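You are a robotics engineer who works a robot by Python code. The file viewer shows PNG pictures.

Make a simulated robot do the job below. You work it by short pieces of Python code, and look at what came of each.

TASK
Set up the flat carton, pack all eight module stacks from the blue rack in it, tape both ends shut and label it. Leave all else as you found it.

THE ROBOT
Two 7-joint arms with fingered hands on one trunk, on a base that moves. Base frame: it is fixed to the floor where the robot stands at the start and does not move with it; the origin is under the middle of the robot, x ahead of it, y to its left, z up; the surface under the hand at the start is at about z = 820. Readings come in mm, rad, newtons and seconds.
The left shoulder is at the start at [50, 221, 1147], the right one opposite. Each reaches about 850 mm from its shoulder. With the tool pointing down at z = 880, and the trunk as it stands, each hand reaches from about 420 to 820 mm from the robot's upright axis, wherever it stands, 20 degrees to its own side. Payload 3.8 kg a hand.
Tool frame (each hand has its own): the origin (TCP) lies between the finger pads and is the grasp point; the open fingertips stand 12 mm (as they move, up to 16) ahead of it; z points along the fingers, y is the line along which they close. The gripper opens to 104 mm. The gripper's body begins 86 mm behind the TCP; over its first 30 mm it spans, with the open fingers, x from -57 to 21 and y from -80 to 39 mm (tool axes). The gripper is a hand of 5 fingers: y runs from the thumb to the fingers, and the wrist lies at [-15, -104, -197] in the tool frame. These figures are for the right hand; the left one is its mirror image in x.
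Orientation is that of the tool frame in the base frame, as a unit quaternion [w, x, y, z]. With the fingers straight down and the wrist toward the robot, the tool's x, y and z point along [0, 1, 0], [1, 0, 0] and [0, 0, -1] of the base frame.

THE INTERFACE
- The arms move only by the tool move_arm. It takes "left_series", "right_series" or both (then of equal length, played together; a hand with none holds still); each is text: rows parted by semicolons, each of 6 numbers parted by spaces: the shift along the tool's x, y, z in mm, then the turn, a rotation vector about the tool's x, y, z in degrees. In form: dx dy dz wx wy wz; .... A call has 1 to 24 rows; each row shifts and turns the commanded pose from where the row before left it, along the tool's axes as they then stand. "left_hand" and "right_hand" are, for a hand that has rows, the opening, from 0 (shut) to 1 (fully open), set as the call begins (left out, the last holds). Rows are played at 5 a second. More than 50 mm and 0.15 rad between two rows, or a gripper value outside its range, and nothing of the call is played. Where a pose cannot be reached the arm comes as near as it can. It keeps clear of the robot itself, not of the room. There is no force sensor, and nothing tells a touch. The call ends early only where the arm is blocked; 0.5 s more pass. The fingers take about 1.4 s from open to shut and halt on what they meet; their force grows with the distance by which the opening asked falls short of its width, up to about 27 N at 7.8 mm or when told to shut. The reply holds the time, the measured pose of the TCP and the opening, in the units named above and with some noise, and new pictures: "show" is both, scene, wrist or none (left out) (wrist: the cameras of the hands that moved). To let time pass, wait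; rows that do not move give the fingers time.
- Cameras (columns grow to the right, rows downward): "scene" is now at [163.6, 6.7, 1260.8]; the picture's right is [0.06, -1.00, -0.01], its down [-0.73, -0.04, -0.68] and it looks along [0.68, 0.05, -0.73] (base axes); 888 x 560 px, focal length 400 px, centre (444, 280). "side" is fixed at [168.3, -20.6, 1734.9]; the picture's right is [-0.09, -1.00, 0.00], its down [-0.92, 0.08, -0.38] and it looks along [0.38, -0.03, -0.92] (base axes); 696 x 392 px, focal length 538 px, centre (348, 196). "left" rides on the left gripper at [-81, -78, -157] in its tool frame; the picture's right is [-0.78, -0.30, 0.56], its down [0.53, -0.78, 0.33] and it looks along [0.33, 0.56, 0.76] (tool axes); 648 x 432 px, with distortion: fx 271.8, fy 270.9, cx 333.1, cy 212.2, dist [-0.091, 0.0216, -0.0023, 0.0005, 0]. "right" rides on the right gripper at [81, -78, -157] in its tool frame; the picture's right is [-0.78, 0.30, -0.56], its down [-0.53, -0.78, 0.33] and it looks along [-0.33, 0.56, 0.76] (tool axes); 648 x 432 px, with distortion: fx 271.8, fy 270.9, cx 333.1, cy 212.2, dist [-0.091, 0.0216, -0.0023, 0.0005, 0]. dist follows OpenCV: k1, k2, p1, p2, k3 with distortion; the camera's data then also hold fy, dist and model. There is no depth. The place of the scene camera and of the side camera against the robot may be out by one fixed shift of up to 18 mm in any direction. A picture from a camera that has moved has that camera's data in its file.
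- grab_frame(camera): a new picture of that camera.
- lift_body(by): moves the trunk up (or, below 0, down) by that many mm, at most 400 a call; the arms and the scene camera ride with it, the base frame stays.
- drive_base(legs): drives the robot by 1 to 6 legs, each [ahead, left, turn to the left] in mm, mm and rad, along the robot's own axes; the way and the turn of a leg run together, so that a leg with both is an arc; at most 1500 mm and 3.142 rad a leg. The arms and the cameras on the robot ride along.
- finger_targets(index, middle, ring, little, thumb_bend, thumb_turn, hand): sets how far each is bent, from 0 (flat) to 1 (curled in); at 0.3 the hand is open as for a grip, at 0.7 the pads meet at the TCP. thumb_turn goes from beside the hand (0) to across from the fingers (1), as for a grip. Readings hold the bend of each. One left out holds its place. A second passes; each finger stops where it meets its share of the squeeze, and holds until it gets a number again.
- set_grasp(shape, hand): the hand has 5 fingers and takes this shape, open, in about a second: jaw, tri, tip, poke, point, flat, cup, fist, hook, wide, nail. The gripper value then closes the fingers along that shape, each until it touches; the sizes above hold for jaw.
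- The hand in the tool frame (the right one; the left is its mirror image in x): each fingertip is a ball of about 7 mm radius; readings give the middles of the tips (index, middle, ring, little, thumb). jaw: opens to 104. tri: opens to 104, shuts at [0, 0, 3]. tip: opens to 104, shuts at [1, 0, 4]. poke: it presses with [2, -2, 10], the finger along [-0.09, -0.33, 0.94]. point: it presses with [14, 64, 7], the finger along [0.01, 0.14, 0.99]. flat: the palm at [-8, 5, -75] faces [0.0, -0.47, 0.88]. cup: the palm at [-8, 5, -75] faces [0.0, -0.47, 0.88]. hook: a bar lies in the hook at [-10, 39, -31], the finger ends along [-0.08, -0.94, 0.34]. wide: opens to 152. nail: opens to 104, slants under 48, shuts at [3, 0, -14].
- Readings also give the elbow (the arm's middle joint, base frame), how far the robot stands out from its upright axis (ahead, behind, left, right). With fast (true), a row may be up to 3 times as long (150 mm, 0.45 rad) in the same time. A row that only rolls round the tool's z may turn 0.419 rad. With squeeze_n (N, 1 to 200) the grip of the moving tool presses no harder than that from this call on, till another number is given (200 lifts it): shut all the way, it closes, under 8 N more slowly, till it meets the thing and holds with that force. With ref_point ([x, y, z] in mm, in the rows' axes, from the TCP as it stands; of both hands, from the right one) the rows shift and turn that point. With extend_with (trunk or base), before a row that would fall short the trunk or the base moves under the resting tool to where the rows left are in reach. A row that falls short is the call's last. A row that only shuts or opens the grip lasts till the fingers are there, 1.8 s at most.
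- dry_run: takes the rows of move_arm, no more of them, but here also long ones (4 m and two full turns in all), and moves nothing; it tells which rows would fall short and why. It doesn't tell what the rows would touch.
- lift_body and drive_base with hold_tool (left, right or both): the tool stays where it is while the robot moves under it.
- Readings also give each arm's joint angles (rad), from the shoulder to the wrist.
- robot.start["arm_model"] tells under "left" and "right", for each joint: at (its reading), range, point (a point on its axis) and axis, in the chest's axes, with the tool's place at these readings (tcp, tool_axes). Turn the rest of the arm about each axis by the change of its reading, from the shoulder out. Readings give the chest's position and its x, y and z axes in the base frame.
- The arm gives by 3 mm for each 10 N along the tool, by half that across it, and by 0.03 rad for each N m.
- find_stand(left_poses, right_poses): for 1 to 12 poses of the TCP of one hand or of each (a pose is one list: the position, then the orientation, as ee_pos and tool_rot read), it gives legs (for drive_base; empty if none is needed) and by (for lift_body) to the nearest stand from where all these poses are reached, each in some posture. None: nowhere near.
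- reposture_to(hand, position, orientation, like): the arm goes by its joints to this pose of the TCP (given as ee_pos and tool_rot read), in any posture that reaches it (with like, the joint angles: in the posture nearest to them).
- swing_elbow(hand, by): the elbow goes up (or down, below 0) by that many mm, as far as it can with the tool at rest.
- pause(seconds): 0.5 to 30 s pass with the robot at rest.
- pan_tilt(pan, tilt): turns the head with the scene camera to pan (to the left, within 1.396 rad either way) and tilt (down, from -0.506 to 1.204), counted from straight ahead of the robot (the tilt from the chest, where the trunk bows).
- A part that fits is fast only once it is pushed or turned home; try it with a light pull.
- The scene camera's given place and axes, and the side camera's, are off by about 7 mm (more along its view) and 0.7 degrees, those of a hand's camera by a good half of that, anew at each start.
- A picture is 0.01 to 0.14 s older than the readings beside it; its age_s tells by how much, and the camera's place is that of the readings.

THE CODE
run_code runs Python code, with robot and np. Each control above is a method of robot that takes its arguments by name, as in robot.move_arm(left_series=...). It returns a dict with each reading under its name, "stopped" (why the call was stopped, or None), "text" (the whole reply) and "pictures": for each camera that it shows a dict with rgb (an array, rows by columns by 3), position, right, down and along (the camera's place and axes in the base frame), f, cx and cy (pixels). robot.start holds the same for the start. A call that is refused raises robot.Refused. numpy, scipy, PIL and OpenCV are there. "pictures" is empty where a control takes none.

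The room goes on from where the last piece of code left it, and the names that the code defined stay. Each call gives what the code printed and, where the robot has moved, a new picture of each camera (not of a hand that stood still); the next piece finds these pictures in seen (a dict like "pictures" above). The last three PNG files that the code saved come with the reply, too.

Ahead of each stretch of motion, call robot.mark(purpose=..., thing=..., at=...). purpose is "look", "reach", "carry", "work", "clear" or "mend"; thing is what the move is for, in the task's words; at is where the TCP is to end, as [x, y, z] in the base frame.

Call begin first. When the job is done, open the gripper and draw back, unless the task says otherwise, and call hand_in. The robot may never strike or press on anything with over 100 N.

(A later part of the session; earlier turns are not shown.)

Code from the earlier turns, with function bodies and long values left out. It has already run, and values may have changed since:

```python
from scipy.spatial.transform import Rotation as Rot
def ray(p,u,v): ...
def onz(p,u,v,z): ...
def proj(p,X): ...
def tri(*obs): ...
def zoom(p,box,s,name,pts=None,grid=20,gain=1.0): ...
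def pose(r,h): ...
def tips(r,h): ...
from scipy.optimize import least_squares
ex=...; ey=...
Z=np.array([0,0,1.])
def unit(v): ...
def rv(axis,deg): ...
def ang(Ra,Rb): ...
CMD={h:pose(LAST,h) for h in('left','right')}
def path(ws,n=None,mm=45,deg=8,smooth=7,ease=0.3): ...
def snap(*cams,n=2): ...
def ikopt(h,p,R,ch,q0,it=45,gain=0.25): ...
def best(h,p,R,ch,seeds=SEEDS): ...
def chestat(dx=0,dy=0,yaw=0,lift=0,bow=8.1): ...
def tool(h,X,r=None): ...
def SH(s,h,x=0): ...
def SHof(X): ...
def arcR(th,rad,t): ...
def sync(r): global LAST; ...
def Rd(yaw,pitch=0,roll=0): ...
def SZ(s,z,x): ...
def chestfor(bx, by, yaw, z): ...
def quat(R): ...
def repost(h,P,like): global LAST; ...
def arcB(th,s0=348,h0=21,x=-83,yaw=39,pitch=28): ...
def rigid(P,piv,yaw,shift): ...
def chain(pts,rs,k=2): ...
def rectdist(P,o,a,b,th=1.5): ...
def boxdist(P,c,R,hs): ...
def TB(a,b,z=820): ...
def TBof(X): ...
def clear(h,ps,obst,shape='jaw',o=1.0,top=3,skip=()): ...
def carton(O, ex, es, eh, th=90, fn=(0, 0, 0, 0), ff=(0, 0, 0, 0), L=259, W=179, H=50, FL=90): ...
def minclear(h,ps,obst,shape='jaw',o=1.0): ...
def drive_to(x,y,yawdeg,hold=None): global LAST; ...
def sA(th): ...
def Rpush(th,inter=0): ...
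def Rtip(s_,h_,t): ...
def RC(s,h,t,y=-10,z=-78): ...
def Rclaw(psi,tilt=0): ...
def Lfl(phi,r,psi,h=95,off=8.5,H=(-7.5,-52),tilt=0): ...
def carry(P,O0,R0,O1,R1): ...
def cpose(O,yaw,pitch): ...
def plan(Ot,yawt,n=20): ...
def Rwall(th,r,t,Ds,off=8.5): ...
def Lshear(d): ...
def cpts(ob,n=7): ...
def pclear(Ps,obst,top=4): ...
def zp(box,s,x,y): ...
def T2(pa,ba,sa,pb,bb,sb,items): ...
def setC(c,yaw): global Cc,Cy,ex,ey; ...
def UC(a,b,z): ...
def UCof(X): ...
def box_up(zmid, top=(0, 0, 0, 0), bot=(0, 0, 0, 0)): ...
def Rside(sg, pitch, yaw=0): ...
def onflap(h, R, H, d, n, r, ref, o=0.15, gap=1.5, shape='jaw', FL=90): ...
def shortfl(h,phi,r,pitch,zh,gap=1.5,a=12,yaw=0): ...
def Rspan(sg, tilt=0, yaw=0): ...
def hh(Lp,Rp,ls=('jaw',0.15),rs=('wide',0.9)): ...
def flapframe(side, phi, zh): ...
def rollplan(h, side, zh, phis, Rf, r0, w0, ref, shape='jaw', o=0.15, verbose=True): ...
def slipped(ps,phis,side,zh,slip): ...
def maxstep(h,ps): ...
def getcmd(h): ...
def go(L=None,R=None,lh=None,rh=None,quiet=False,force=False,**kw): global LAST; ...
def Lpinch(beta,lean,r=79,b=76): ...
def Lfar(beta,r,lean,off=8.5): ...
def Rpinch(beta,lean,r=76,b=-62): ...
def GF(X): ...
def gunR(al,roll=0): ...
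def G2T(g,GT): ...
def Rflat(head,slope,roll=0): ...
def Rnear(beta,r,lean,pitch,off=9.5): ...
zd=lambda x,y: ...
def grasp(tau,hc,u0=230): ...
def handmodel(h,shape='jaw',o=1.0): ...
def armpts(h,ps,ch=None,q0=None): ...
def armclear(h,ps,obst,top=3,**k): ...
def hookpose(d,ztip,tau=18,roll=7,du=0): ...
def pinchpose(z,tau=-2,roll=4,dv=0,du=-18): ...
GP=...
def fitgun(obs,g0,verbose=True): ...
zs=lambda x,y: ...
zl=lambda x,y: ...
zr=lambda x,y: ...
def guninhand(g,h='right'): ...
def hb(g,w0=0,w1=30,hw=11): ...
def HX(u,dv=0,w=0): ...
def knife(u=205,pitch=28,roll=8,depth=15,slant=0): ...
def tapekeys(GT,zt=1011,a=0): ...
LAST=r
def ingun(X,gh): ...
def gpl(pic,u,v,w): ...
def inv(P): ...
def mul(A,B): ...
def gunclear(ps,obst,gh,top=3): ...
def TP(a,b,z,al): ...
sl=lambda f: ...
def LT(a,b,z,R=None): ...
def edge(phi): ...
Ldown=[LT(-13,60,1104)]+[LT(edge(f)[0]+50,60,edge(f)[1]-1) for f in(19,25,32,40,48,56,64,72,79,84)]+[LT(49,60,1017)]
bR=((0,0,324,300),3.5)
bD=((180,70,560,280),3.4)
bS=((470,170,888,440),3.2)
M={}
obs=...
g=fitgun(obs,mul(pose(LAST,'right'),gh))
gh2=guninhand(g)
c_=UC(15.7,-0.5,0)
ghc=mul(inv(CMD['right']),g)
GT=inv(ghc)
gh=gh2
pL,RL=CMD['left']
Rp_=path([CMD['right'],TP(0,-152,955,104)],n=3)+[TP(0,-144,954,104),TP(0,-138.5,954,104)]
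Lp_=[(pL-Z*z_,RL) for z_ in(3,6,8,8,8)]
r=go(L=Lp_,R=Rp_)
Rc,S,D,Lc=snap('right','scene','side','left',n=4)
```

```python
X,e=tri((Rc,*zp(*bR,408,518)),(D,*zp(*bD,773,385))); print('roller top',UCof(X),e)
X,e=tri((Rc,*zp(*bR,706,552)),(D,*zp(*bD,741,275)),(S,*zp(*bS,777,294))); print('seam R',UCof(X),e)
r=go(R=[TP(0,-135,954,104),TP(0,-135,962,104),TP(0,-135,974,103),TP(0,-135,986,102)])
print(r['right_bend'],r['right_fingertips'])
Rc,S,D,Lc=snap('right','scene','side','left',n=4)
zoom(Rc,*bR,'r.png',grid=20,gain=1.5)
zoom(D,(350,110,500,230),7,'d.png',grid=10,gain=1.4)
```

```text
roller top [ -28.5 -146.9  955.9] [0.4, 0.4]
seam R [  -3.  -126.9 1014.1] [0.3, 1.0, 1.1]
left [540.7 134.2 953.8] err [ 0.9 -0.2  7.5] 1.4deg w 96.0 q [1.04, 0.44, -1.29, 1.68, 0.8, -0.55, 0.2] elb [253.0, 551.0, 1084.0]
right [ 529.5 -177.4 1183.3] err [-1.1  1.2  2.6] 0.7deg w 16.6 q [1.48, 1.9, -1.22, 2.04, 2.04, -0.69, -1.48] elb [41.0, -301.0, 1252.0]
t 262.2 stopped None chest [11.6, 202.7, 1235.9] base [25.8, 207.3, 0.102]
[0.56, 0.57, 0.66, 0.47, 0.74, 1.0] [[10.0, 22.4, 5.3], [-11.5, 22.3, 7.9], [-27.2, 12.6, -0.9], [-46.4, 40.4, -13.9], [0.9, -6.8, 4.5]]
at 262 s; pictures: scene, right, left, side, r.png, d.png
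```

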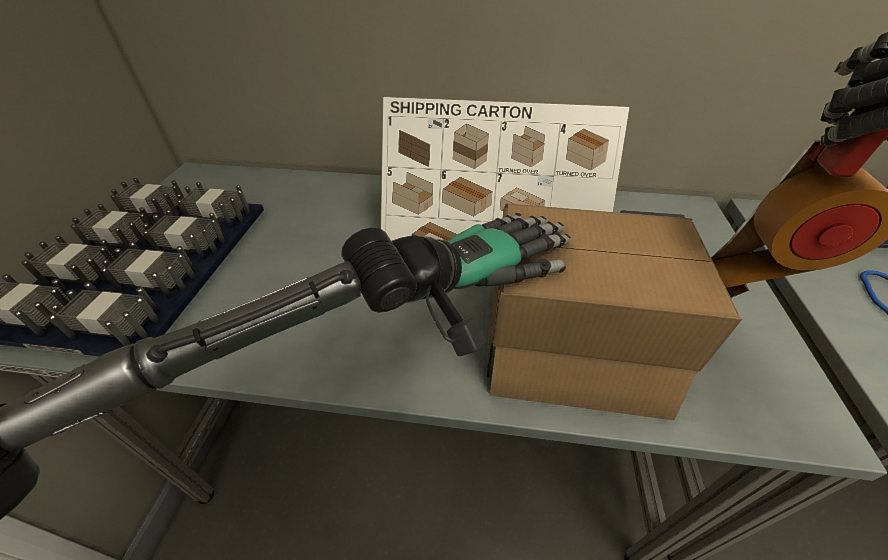

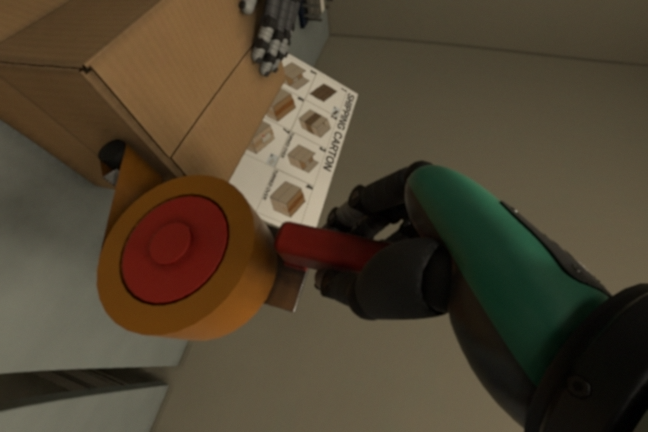

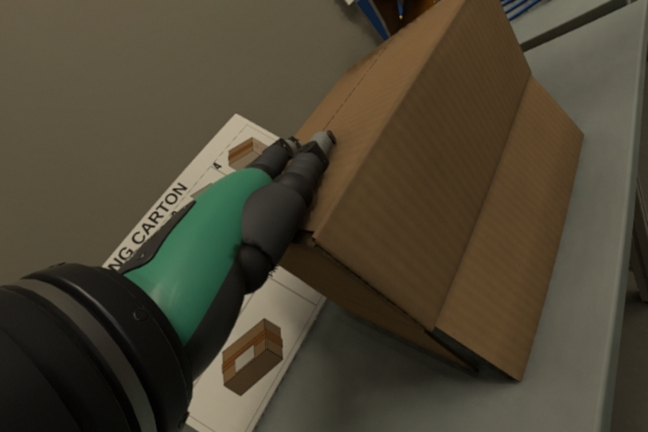

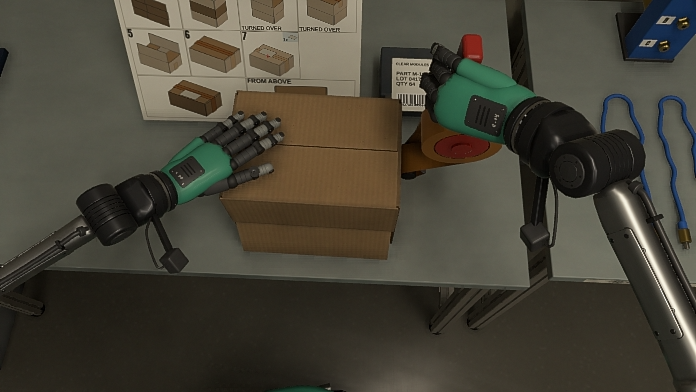

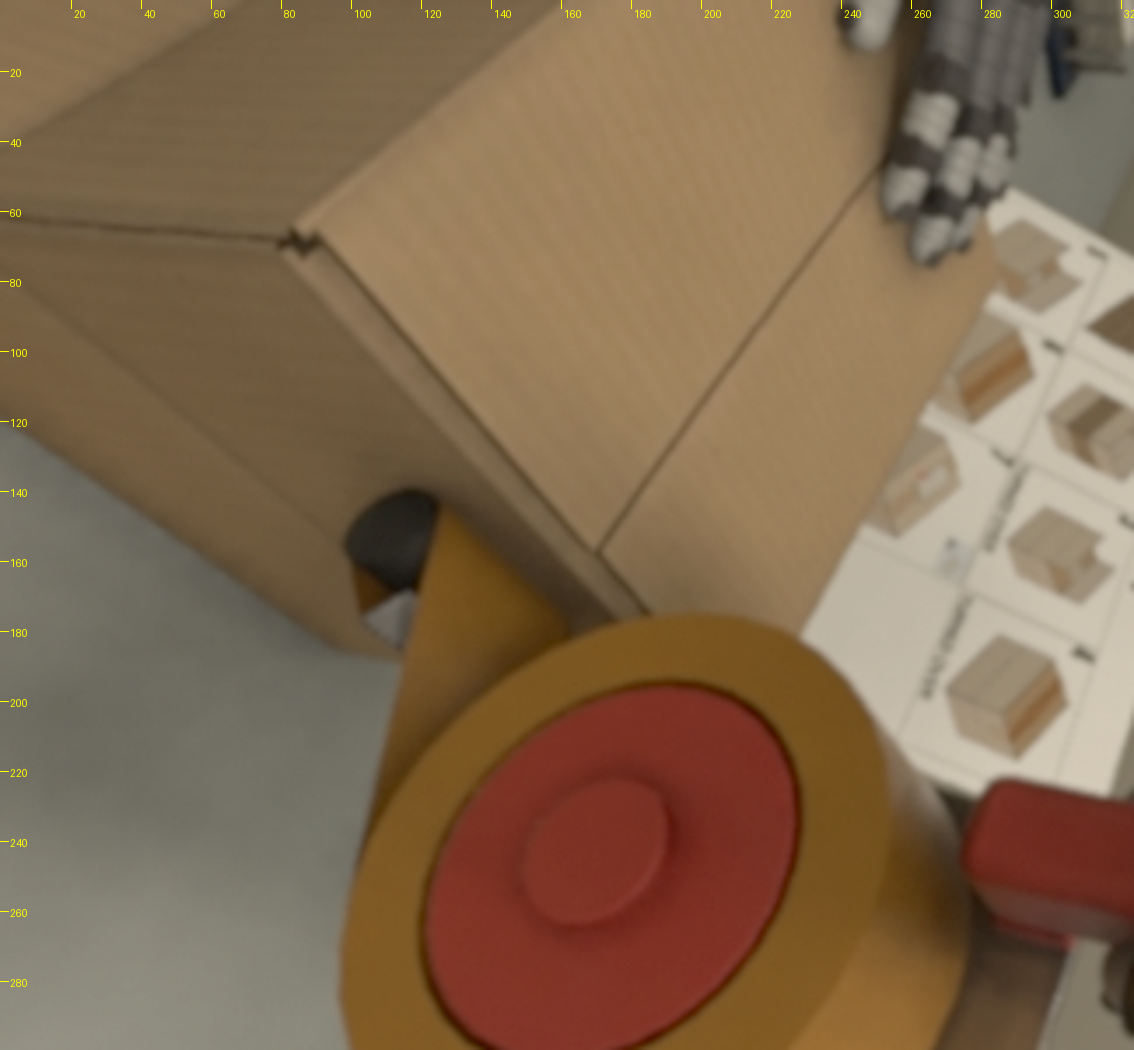

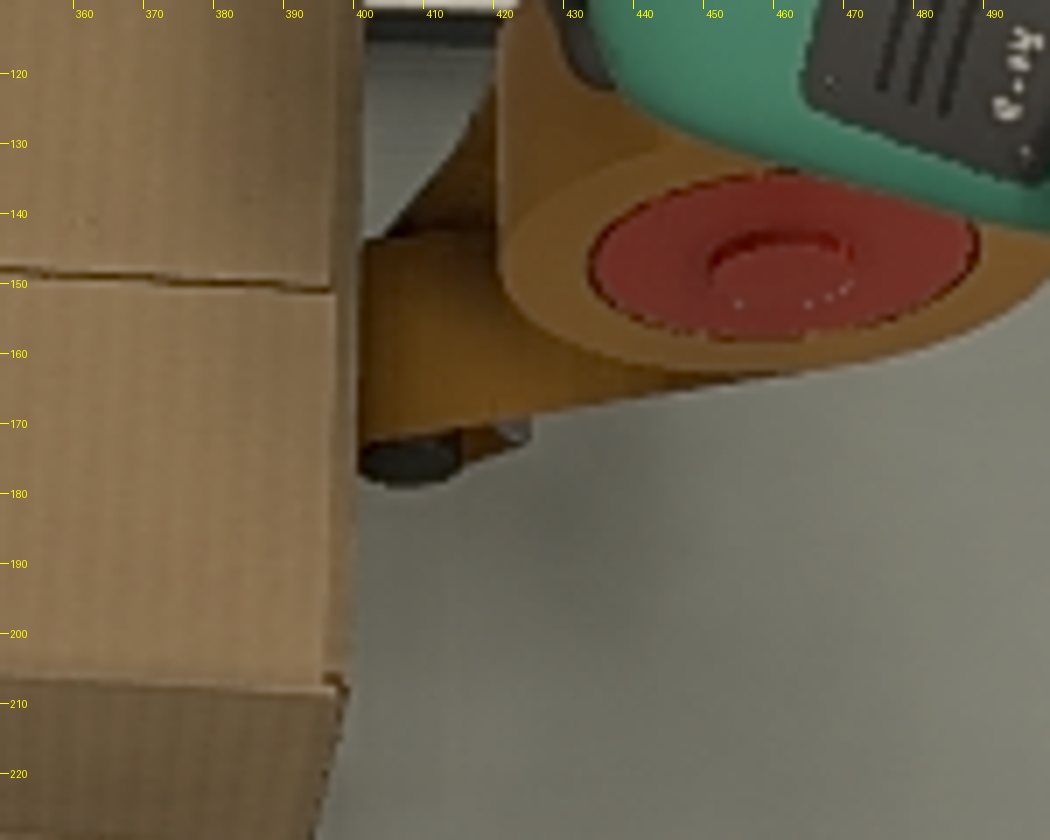

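```python
zoom(Rc,(70,120,330,350),4.5,'r.png',grid=10,gain=2.0)
zoom(S,(690,130,888,320),6,'s.png',grid=10,gain=1.6)
```

```text
at 262 s; pictures: r.png, s.png
```

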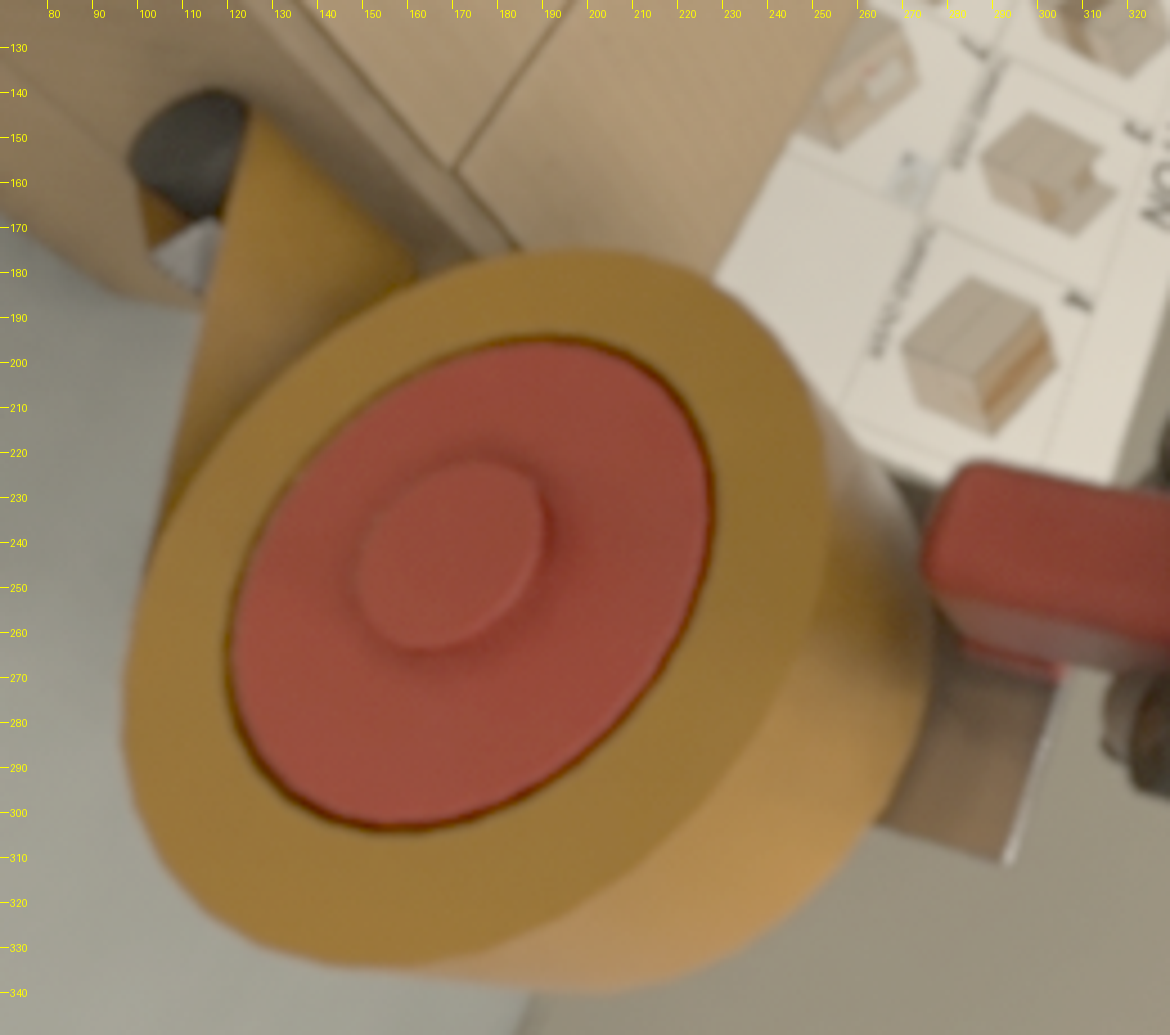

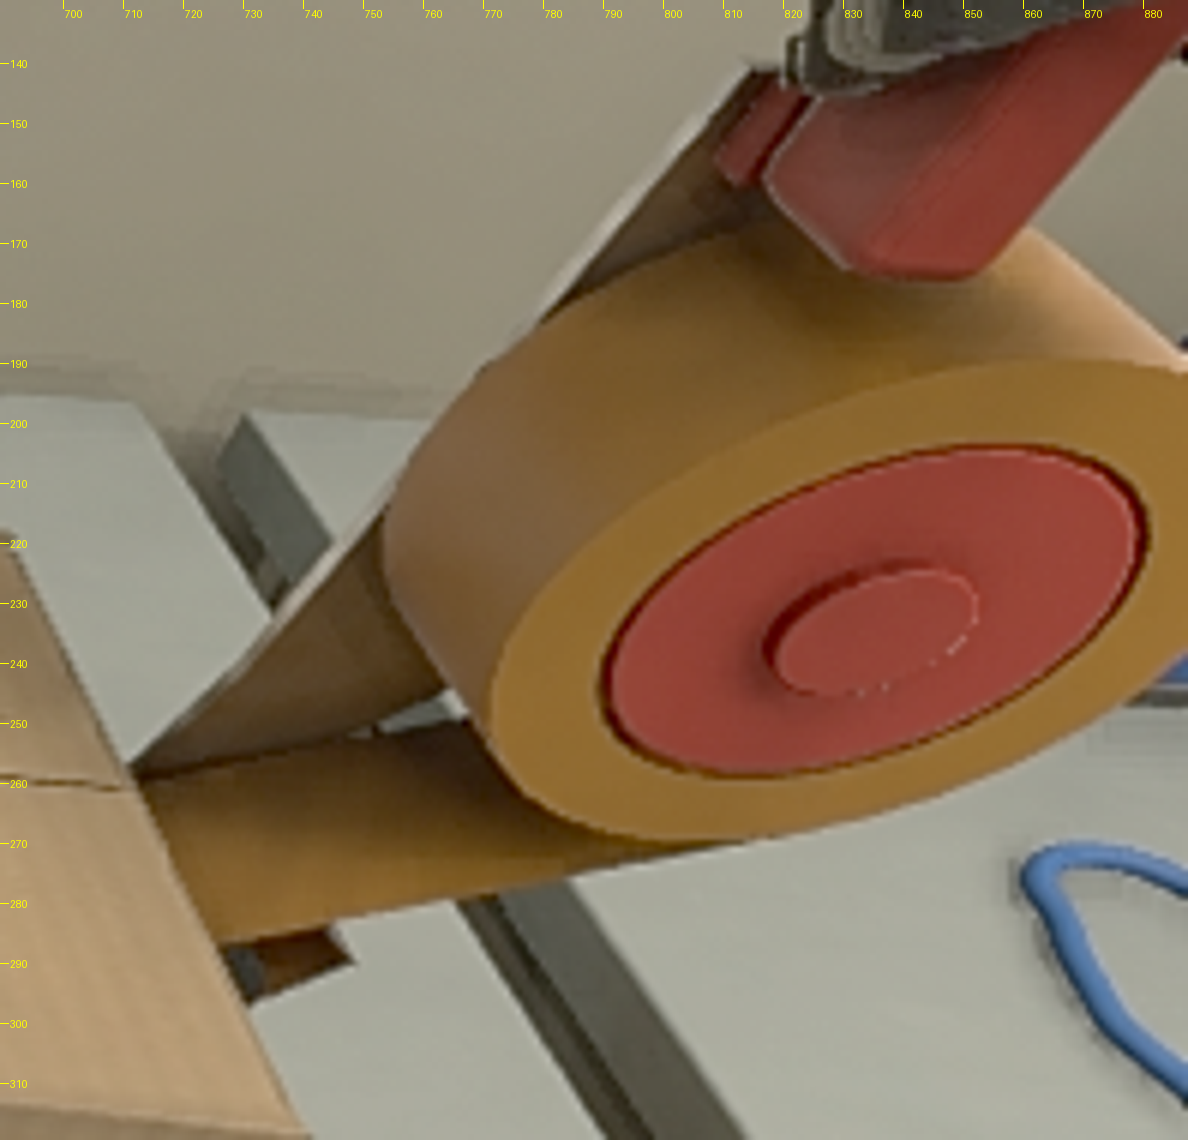

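```python
bR2=((70,120,330,350),4.5); bS2=((690,130,888,320),6); bD2=((350,110,500,230),7)
CO=[('core',Rc,bR2,[(228,670),(260,530),(400,385),(550,337),(680,400),(713,520),(660,680),(520,800),(400,833),(270,775)]),
('roll',Rc,bR2,[(122,720),(160,540),(400,290),(580,248),(720,290),(828,500),(770,730),(560,920),(370,966),(200,915)]),
('roller',Rc,bR2,[(128,160),(160,112),(212,88),(244,101),(140,180)]),
('core',S,bS2,[(603,690),(650,590),(820,480),(1000,446),(1110,470),(1146,540),(1080,650),(900,750),(760,775),(640,750)]),
('roll',S,bS2,[(490,720),(540,600),(760,440),(1050,360),(1000,775),(700,840),(540,810)]),
('core',D,bD2,[(590,268),(660,205),(790,172),(978,245),(900,315),(760,340),(640,318)]),
('roller',D,bD2,[(410,488),(463,460),(365,474)]),('roller',S,bS2,[(264,975),(250,950)])]
GD=dict(core=[111.5,-44,26,38.],roll=[111.5,-44,24,56.],roller=[0,0,26,12.])
def fitgun2(CO,PT,g0,free=False):
    def f(x):
        R=Rot.from_rotvec(x[3:6]).as_matrix()@g0[1]; p=g0[0]+x[:3]; gd={k:list(v) for k,v in GD.items()}
        if free:
            gd['core'][3]+=x[6]; gd['roll'][3]+=x[7]; gd['roller'][3]+=x[8]; gd['core'][2]+=x[9]
            for k in('core','roll'): gd[k][0]+=x[10]
        out=[]
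        for k,pic,b_,pp in CO:
            u0,v0,w0,r0=gd[k]
            for q in pp:
                o,d=ray(pic,*zp(*b_,*q)); o=R.T@(o-p); d=R.T@d; t=(w0-o[2])/d[2]; X=o+t*d; dv=X[:2]-[u0,v0]; n=np.r_[unit(dv),0]
                tg=np.array([-n[1],n[0],0]); m=unit(np.cross(d,tg))
                out.append((np.linalg.norm(dv)-r0)*abs(m@n)*pic['f']/t)
        for k,(pic,u,v) in PT: out+=list(np.ravel(proj(pic,p+R@np.array(GP[k],float)))-[u,v])
        return np.array(out)
    n=11 if free else 6
    s=least_squares(f,np.zeros(n),loss='soft_l1',x_scale=[1,1,1,.005,.005,.005]+[1]*(n-6))
    print('rms',np.sqrt(np.mean(s.fun**2)).round(2),s.x[6:].round(2))
    return (g0[0]+s.x[:3],Rot.from_rotvec(s.x[3:6]).as_matrix()@g0[1]),s
def showg(g): print('roller',UCof(g[0]),'u,v,w in carton axes',np.round((np.array([ex,ey,Z])@g[1]).T,3).tolist(),'alpha %.1f'%np.degrees(np.arctan2(g[1][2,0],g[1][:,0]@ey)))
g,s=fitgun2(CO,[],mul(pose(LAST,'right'),gh),True); showg(g); print(s.fun.round(1))
print('plate',gpl(Rc,*zp(*bR2,1008,862),-27),gpl(Rc,*zp(*bR2,1063,680),-27),'front',gpl(S,*zp(*bS2,748,66),-27),gpl(S,*zp(*bS2,135,762),-27),gpl(S,*zp(*bS2,380,510),-27))
print('tape',gpl(Rc,*zp(*bR2,255,103),24),gpl(Rc,*zp(*bR2,415,258),-24))
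for nm,d_,r_ in(('corner',(349,690),(280,247)),):
    print(UCof(tri((D,*zp(*bD2,*d_)),(Rc,*zp(*bR,*r_)))[0]))
print([UCof(onz(D,*zp(*bD2,*q),1008)).round(1) for q in((356,600),(360,250),(364,50))])
```

```text
rms 0.55 [-1.  -2.2 -0.5 -2.4 -0.8]
roller [  -3.6 -145.3  984.7] u,v,w in carton axes [[-0.026, -0.167, 0.986], [-0.04, 0.985, 0.166], [-0.999, -0.035, -0.032]] alpha 99.6
[-0.1  0.  -0.7  0.2  0.4  0.3  0.8 -0.2  0.1 -0.5 -0.5  0.1  0.5 -0.2 -0.9  0.   2.2  0.1 -0.9  0.4  0.4  0.  -0.1  0.2 -0.   0.1 -0.  -0.2 -0.8 -0.5 -0.2
  0.3  0.5  0.3  0.3  0.3 -0.3 -1.  -0.8  0.5  0.1  1.1 -0.2 -0.9 -0.1 -0.1  0.1  0.1 -0.3  0.2  0.2 -0.5 -1.1  0.4]
plate [186.6 -46.1 -27. ] [181.5 -16.3 -27. ] front [177.3   7.6 -27. ] [ 14.    5.9 -27. ] [ 84.1   2.6 -27. ]
tape [ 5.3 11.4 24. ] [  6.4   9.8 -24. ]
[ -92.8 -132.2 1008.4]
[array([ -72.1, -133.2, 1008. ]), array([  10.5, -132.2, 1008. ]), array([  60.7, -131.9, 1008. ])]
at 262 s; pictures: none, as the robot has not moved
```

```python
robot.mark(purpose='mend',thing='tape on the carton bottom',at=TP(0,-150,953,110)[0].round().tolist())
r=go(R=[TP(0,-148,984,103),TP(0,-152,968,106),TP(0,-150,953,110)])
print(r['right_bend'],r['right_fingertips'])
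Rc,S,D=snap('right','scene','side',n=4)
zoom(Rc,*bR2,'r.png',grid=10,gain=2.0)
bS2=((690,150,888,340),6); zoom(S,*bS2,'s.png',grid=10,gain=1.6)
bD2=((370,110,520,230),7); zoom(D,*bD2,'d.png',grid=10,gain=1.6)
```

```text
left [541.  134.2 954.2] err [ 1.2 -0.2  7.9] 1.6deg w 0.2 q [1.04, 0.44, -1.29, 1.67, 0.8, -0.54, 0.2] elb [253.0, 554.0, 1084.0]
right [ 523.1 -218.4 1139.4] err [-1.6  1.4  1.6] 0.5deg w 16.6 q [1.6, 1.96, -1.48, 1.94, 2.4, -0.64, -1.87] elb [24.0, -300.0, 1240.0]
t 263.4 stopped None chest [11.4, 202.8, 1235.9] base [25.8, 207.3, 0.104]
[0.55, 0.57, 0.66, 0.51, 0.74, 1.0] [[10.4, 23.8, 6.1], [-11.5, 22.3, 7.9], [-27.2, 12.6, -0.9], [-44.1, 33.8, -13.4], [1.6, -5.9, 2.7]]
at 263 s; pictures: scene, right, left, side, r.png, s.png, d.png
```

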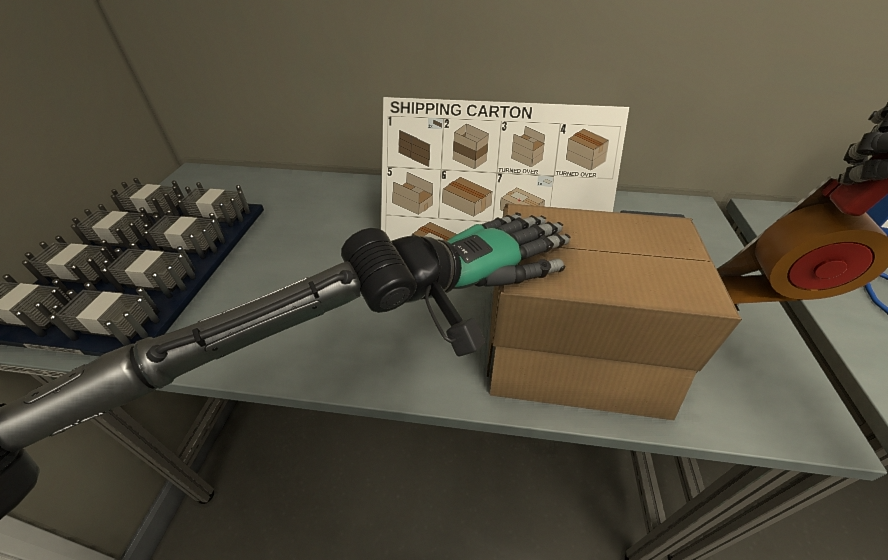

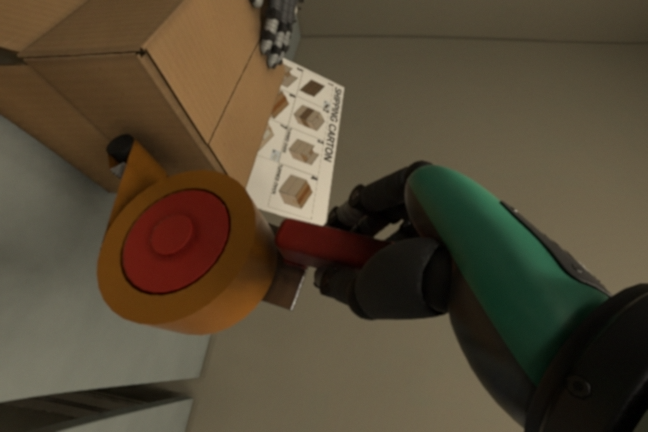

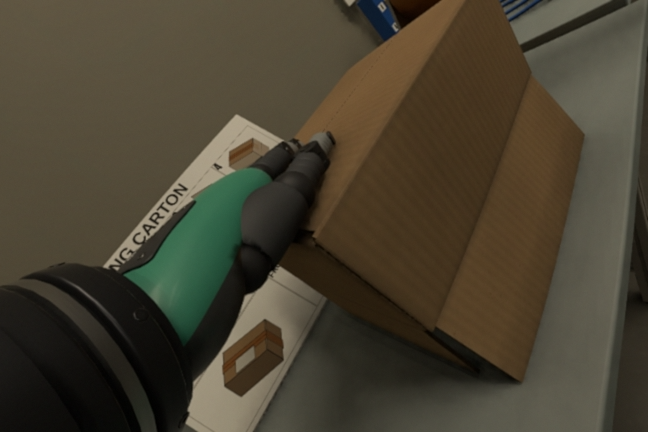

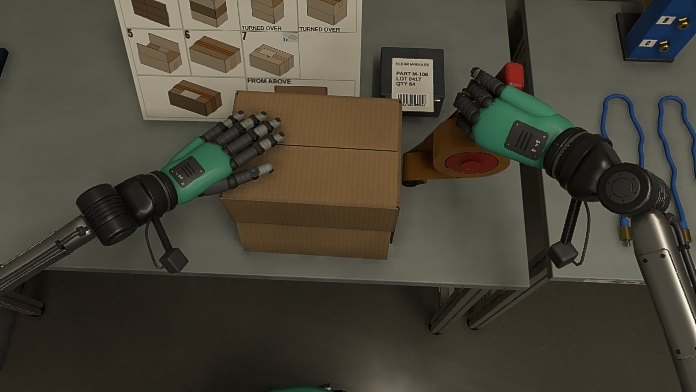

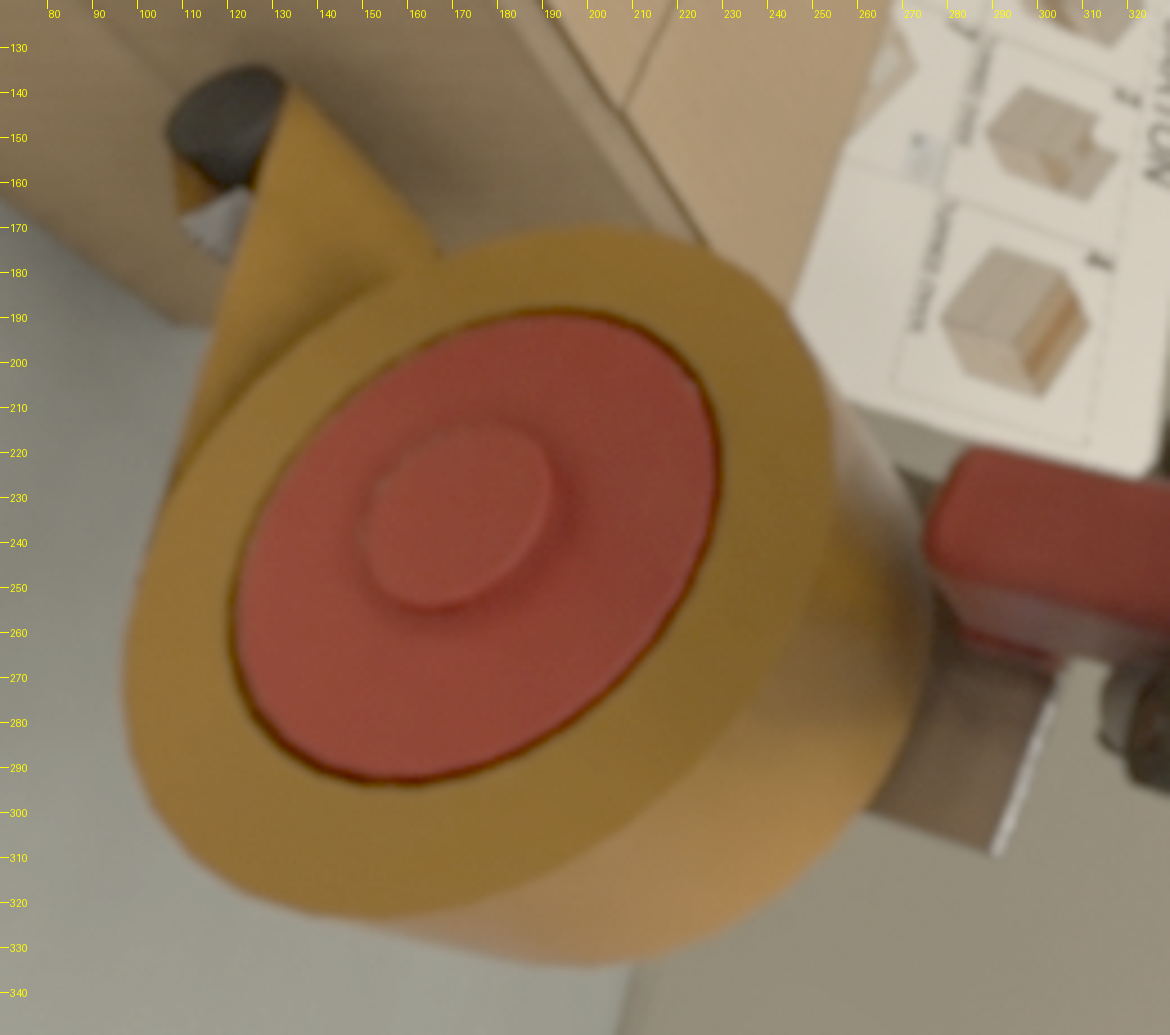

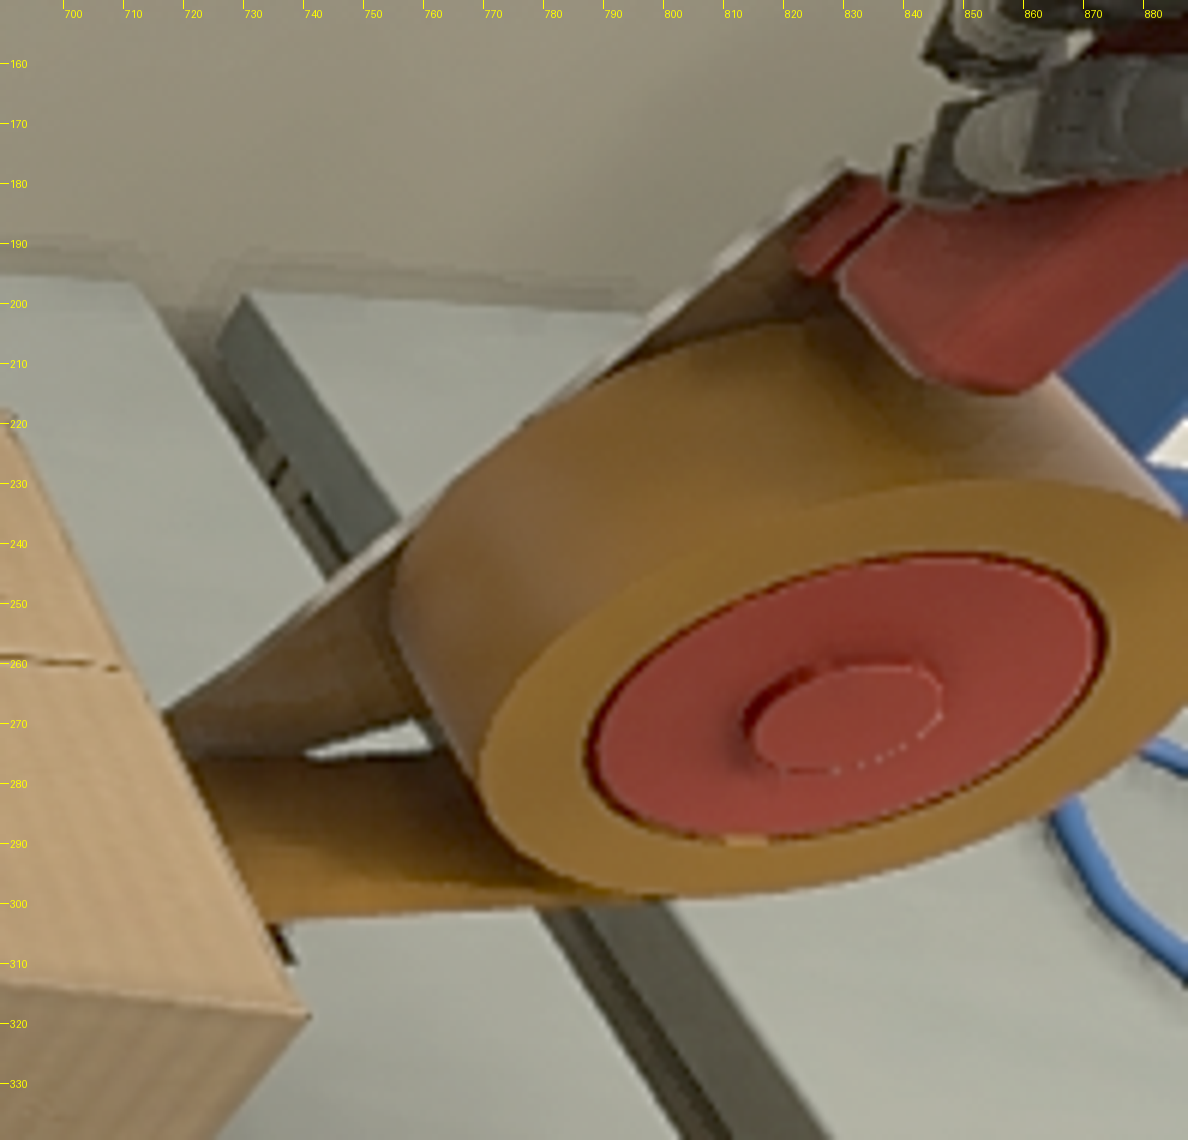

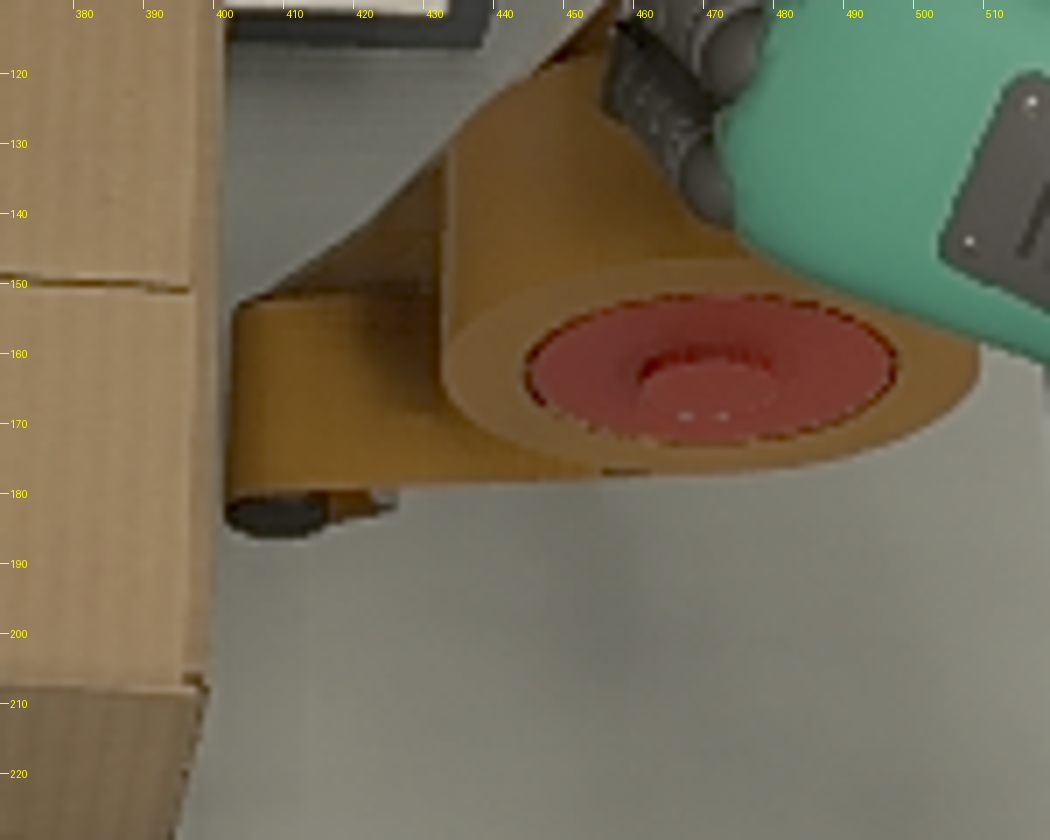

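```python
from scipy.ndimage import map_coordinates, gaussian_filter1d
GD=dict(core=[110.7,-44,23.6,37.],roll=[110.7,-44,24,53.8],roller=[0,0,26,11.5])
def prof(pic,c,n,L,st=0.25):
    t=np.arange(-L,L+1e-6,st); xy=c[None]+t[:,None]*n[None]; im=pic['rgb'].astype(float)
    if xy[:,0].min()<0 or xy[:,1].min()<0 or xy[:,0].max()>im.shape[1]-1 or xy[:,1].max()>im.shape[0]-1: return t,None
    return t,np.stack([map_coordinates(im[...,k],[xy[:,1],xy[:,0]],order=1) for k in range(3)],1)
def findpts(pic,g,L):
    out={'core':[],'roller':[]}
    for k,angs in(('core',range(0,360,12)),('roller',range(110,250,14))):
        u0,v0,w0,r0=GD[k]
        for a in angs:
            P3=lambda a,r: np.ravel(proj(pic,g[0]+g[1]@np.array([u0+r*np.cos(np.radians(a)),v0+r*np.sin(np.radians(a)),w0])))
            c=P3(a,r0); tg=P3(a+2,r0)-P3(a-2,r0); n=unit(np.array([tg[1],-tg[0]])); n*=np.sign(n@(P3(a,r0+2)-c))
            t,v=prof(pic,c,n,L+3)
            if v is None: continue
            gr=v[:,1]/(v[:,0]+1); lum=v.sum(1); best=None
            if k=='core':
                d=10; sc=np.array([(gr[i+d]-gr[i-d]) if (gr[i-d]<0.42 and 0.5<gr[i+d]<0.78 and v[i+d,2]/(v[i+d,0]+1)<0.45) else 0 for i in range(d,len(t)-d)])
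                if sc.max()>0.15:
                    ii=np.where(sc>0.15)[0]+d; j=ii[np.argmin(lum[ii])]; best=t[j]
            else:
                dl=gaussian_filter1d(lum,2,order=1); d=8
                sc=np.array([dl[i] if (lum[i-d]<150 and gr[i-d]>0.8 and lum[i+d]>1.5*lum[i-d]) else 0 for i in range(d,len(t)-d)])
                if sc.max()>2: best=t[sc.argmax()+d]
            if best is not None: out[k].append(tuple(c+n*best))
    return out
def trackgun(pics,g0,Ls=(12,6,3),draw=False):
    global zp
    g=g0
    for L in Ls:
        CO=[]
        for pic in pics:
            o=findpts(pic,g,L if pic['rgb'].shape[1]!=696 else max(3,L/2))
            for k in o:
                if len(o[k])>=3: CO.append((k,pic,((0,0,0,0),1),[(u+.5,v+.5) for u,v in o[k]]))
        g,s=fitgun2(CO,[],g)
    print([(k,len(pp)) for k,_,_,pp in CO]); showg(g); return g
print(zp((0,0,0,0),1,10.5,10.5))
g=trackgun([Rc,S,D],mul(CMD['right'],ghc))
```

```text
(10.0, 10.0)
rms 0.88 []
rms 0.8 []
rms 0.79 []
[('core', 30), ('roller', 5), ('core', 30), ('core', 30), ('roller', 7)]
roller [  -0.5 -152.5  953.7] u,v,w in carton axes [[-0.049, -0.332, 0.942], [-0.01, 0.943, 0.332], [-0.999, 0.007, -0.05]] alpha 109.4
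at 263 s; pictures: none, as the robot has not moved
```

```python
def TP(a,b,z,al,yaw=0,roll=0): return mul((UC(a,b,z),rv(Z,yaw)@rv(ey,roll)@gunR(al)),GT)
robot.mark(purpose='work',thing='tape on the carton bottom',at=TP(0,-122,953,112)[0].round().tolist())
r=go(R=[TP(0,-141,953,111,-2),TP(0,-131,953,112,-3),TP(0,-122,953,113,-3),TP(0,-122,953,113,-3)])
print(r['right_bend'],r['right_fingertips'])
Rc,S,D=snap('right','scene','side',n=4)
g=trackgun([Rc,S,D],(UC(0,-144,953),gunR(108)),Ls=(16,8,4,3))
zoom(Rc,(40,90,330,350),4,'r.png',grid=10,gain=2.0)
zoom(D,*bD2,'d.png',grid=10,gain=1.6)
```

```text
left [541.7 132.7 954.1] err [ 1.9 -1.7  7.8] 1.6deg w 0.2 q [1.04, 0.44, -1.29, 1.67, 0.8, -0.55, 0.2] elb [248.0, 551.0, 1086.0]
right [ 520.2 -201.2 1135. ] err [-2.3 -0.4  1.8] 0.9deg w 16.6 q [1.57, 1.99, -1.49, 2.03, 2.36, -0.52, -1.78] elb [16.0, -295.0, 1242.0]
t 264.7 stopped None chest [11.4, 202.5, 1235.9] base [25.8, 207.3, 0.102]
[0.58, 0.58, 0.66, 0.55, 0.72, 1.0] [[9.6, 21.1, 5.5], [-10.4, 20.6, 7.2], [-27.2, 12.6, -0.9], [-44.9, 29.6, -12.7], [-0.6, -10.3, 4.2]]
rms 0.57 []
rms 0.52 []
rms 0.58 []
rms 0.51 []
[('core', 30), ('roller', 7), ('core', 30), ('core', 22), ('roller', 7)]
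roller [  -7.2 -147.   945.3] u,v,w in carton axes [[-0.036, -0.288, 0.957], [-0.092, 0.954, 0.284], [-0.995, -0.078, -0.061]] alpha 106.8
at 265 s; pictures: scene, right, side, r.png, d.png
```

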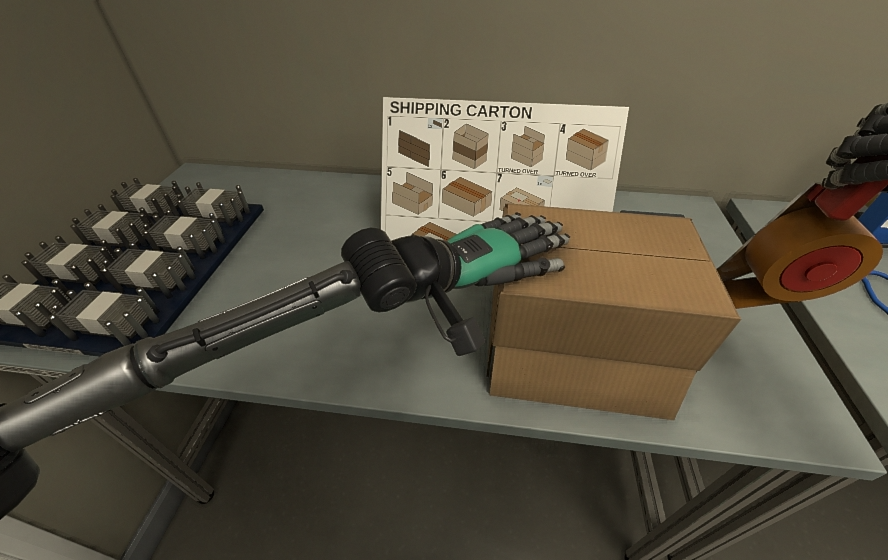

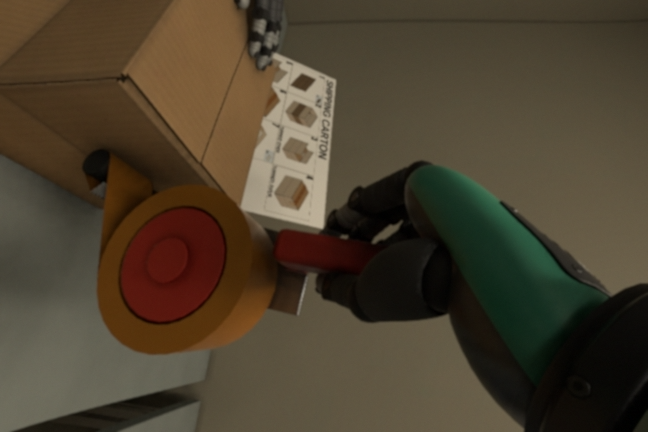

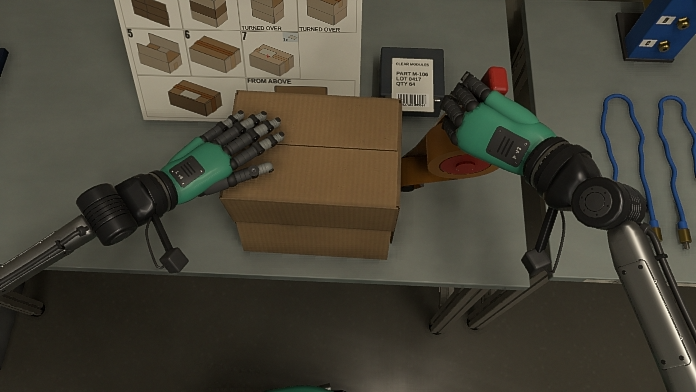

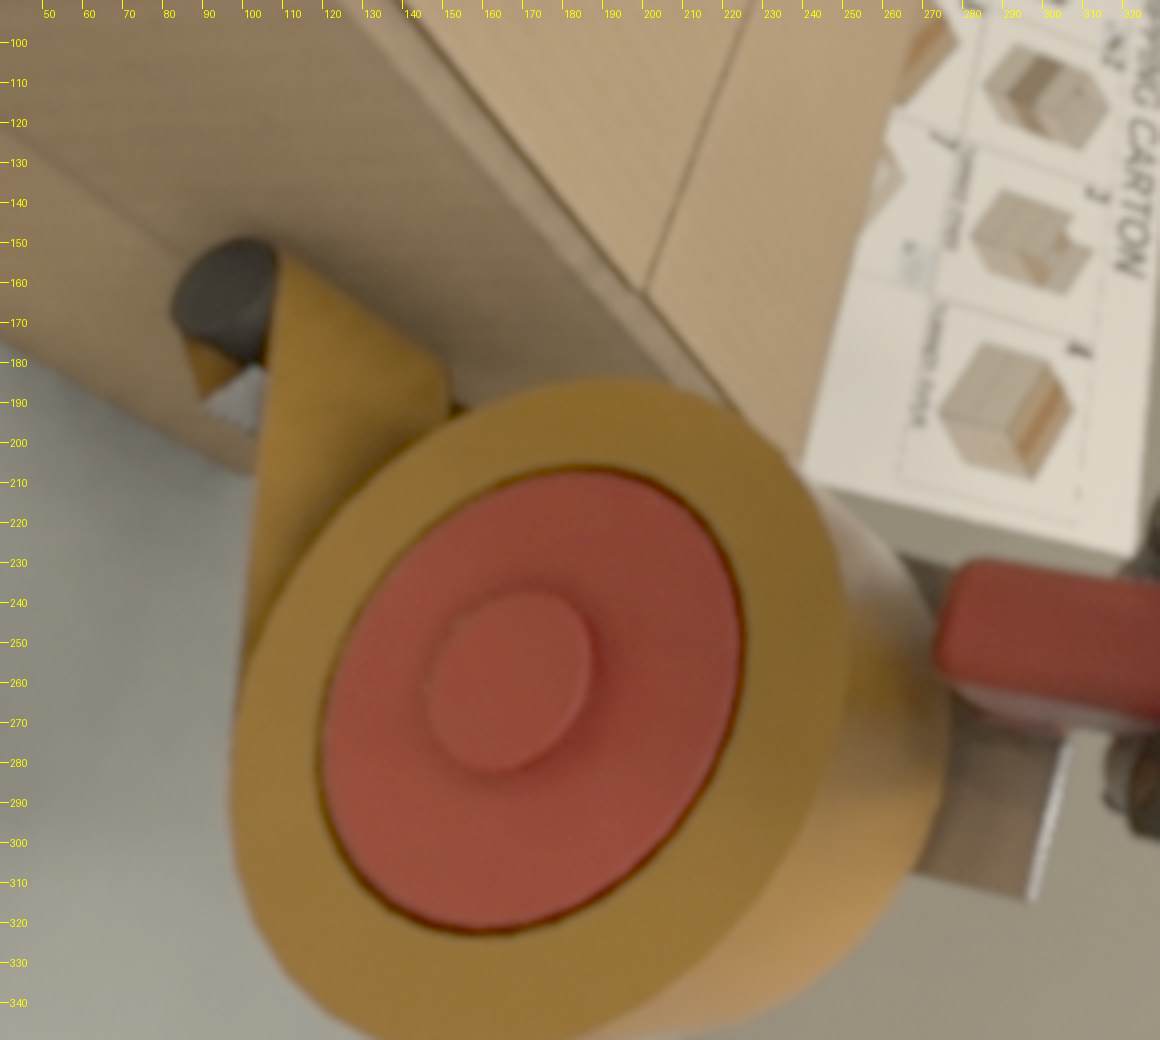

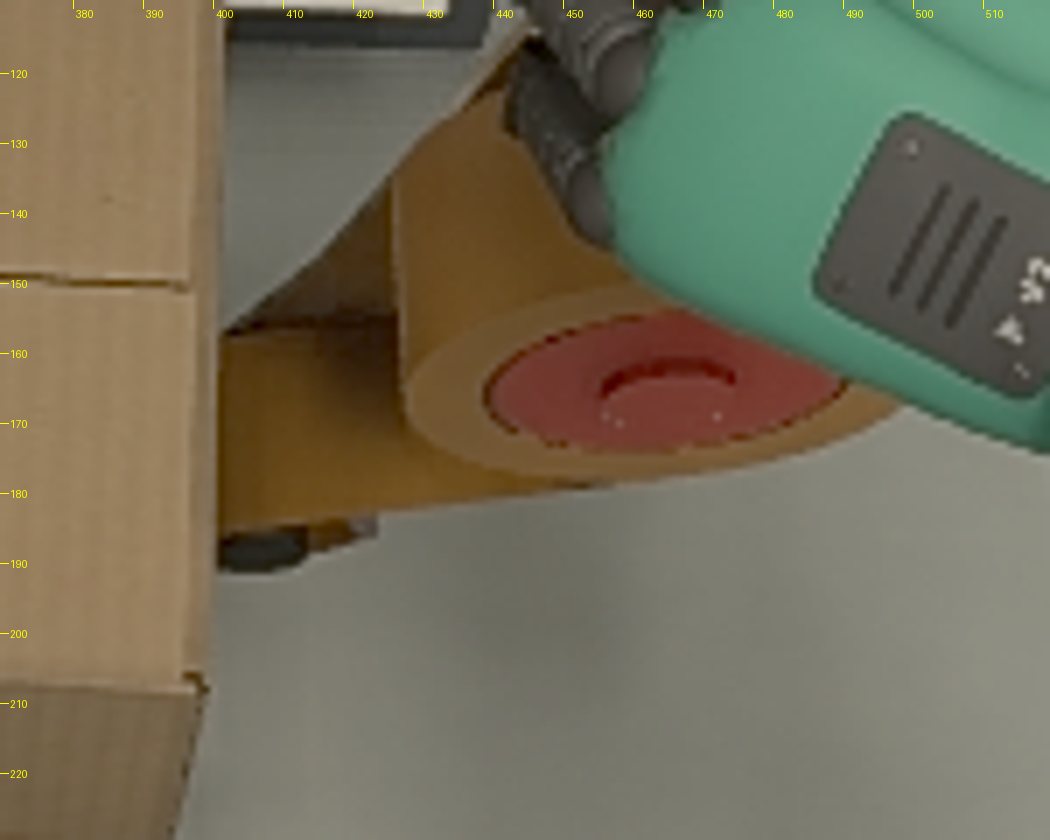

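```python
def rerr(h): p,R=pose(LAST,h); return np.array([ex,ey,Z])@Rot.from_matrix(R@CMD[h][1].T).as_rotvec()*180/np.pi
print(rerr('right'))
r=go(R=[TP(5,-120,954,114,-7),TP(6,-119,961,114,-7),TP(6,-119,973,113,-7)])
print(r['right_bend'],r['right_fingertips'],rerr('right'))
Rc,S,D=snap('right','scene','side',n=4)
g=trackgun([Rc,S,D],(g[0]+Z*20+ex*5,g[1]),Ls=(16,8,4,3))
zoom(Rc,(40,90,330,350),4,'r.png',grid=10,gain=2.0)
zoom(D,*bD2,'d.png',grid=10,gain=1.6)
```

```text
[-0.8 -0.3 -0.2]
left [541.7 132.7 953.9] err [ 1.9 -1.7  7.6] 1.7deg w 96.2 q [1.04, 0.44, -1.29, 1.67, 0.8, -0.55, 0.2] elb [248.0, 551.0, 1086.0]
right [ 520.  -197.8 1154.8] err [-2.5 -0.5  1.6] 1.2deg w 16.5 q [1.46, 2.01, -1.36, 2.09, 2.24, -0.46, -1.59] elb [10.0, -295.0, 1256.0]
t 265.8 stopped None chest [11.5, 202.5, 1235.9] base [25.8, 207.3, 0.102]
[0.58, 0.58, 0.66, 0.55, 0.72, 1.0] [[10.5, 20.8, 5.8], [-10.4, 20.6, 7.2], [-27.2, 12.6, -0.9], [-43.3, 29.2, -13.3], [0.2, -8.9, 3.9]] [-1.1 -0.4 -0.2]
rms 0.85 []
rms 0.87 []
rms 0.72 []
rms 0.76 []
[('core', 30), ('roller', 6), ('core', 30), ('core', 22), ('roller', 4)]
roller [  -3.  -145.8  965.1] u,v,w in carton axes [[-0.067, -0.278, 0.958], [-0.038, 0.96, 0.276], [-0.997, -0.018, -0.075]] alpha 106.2
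at 266 s; pictures: scene, right, left, side, r.png, d.png
```

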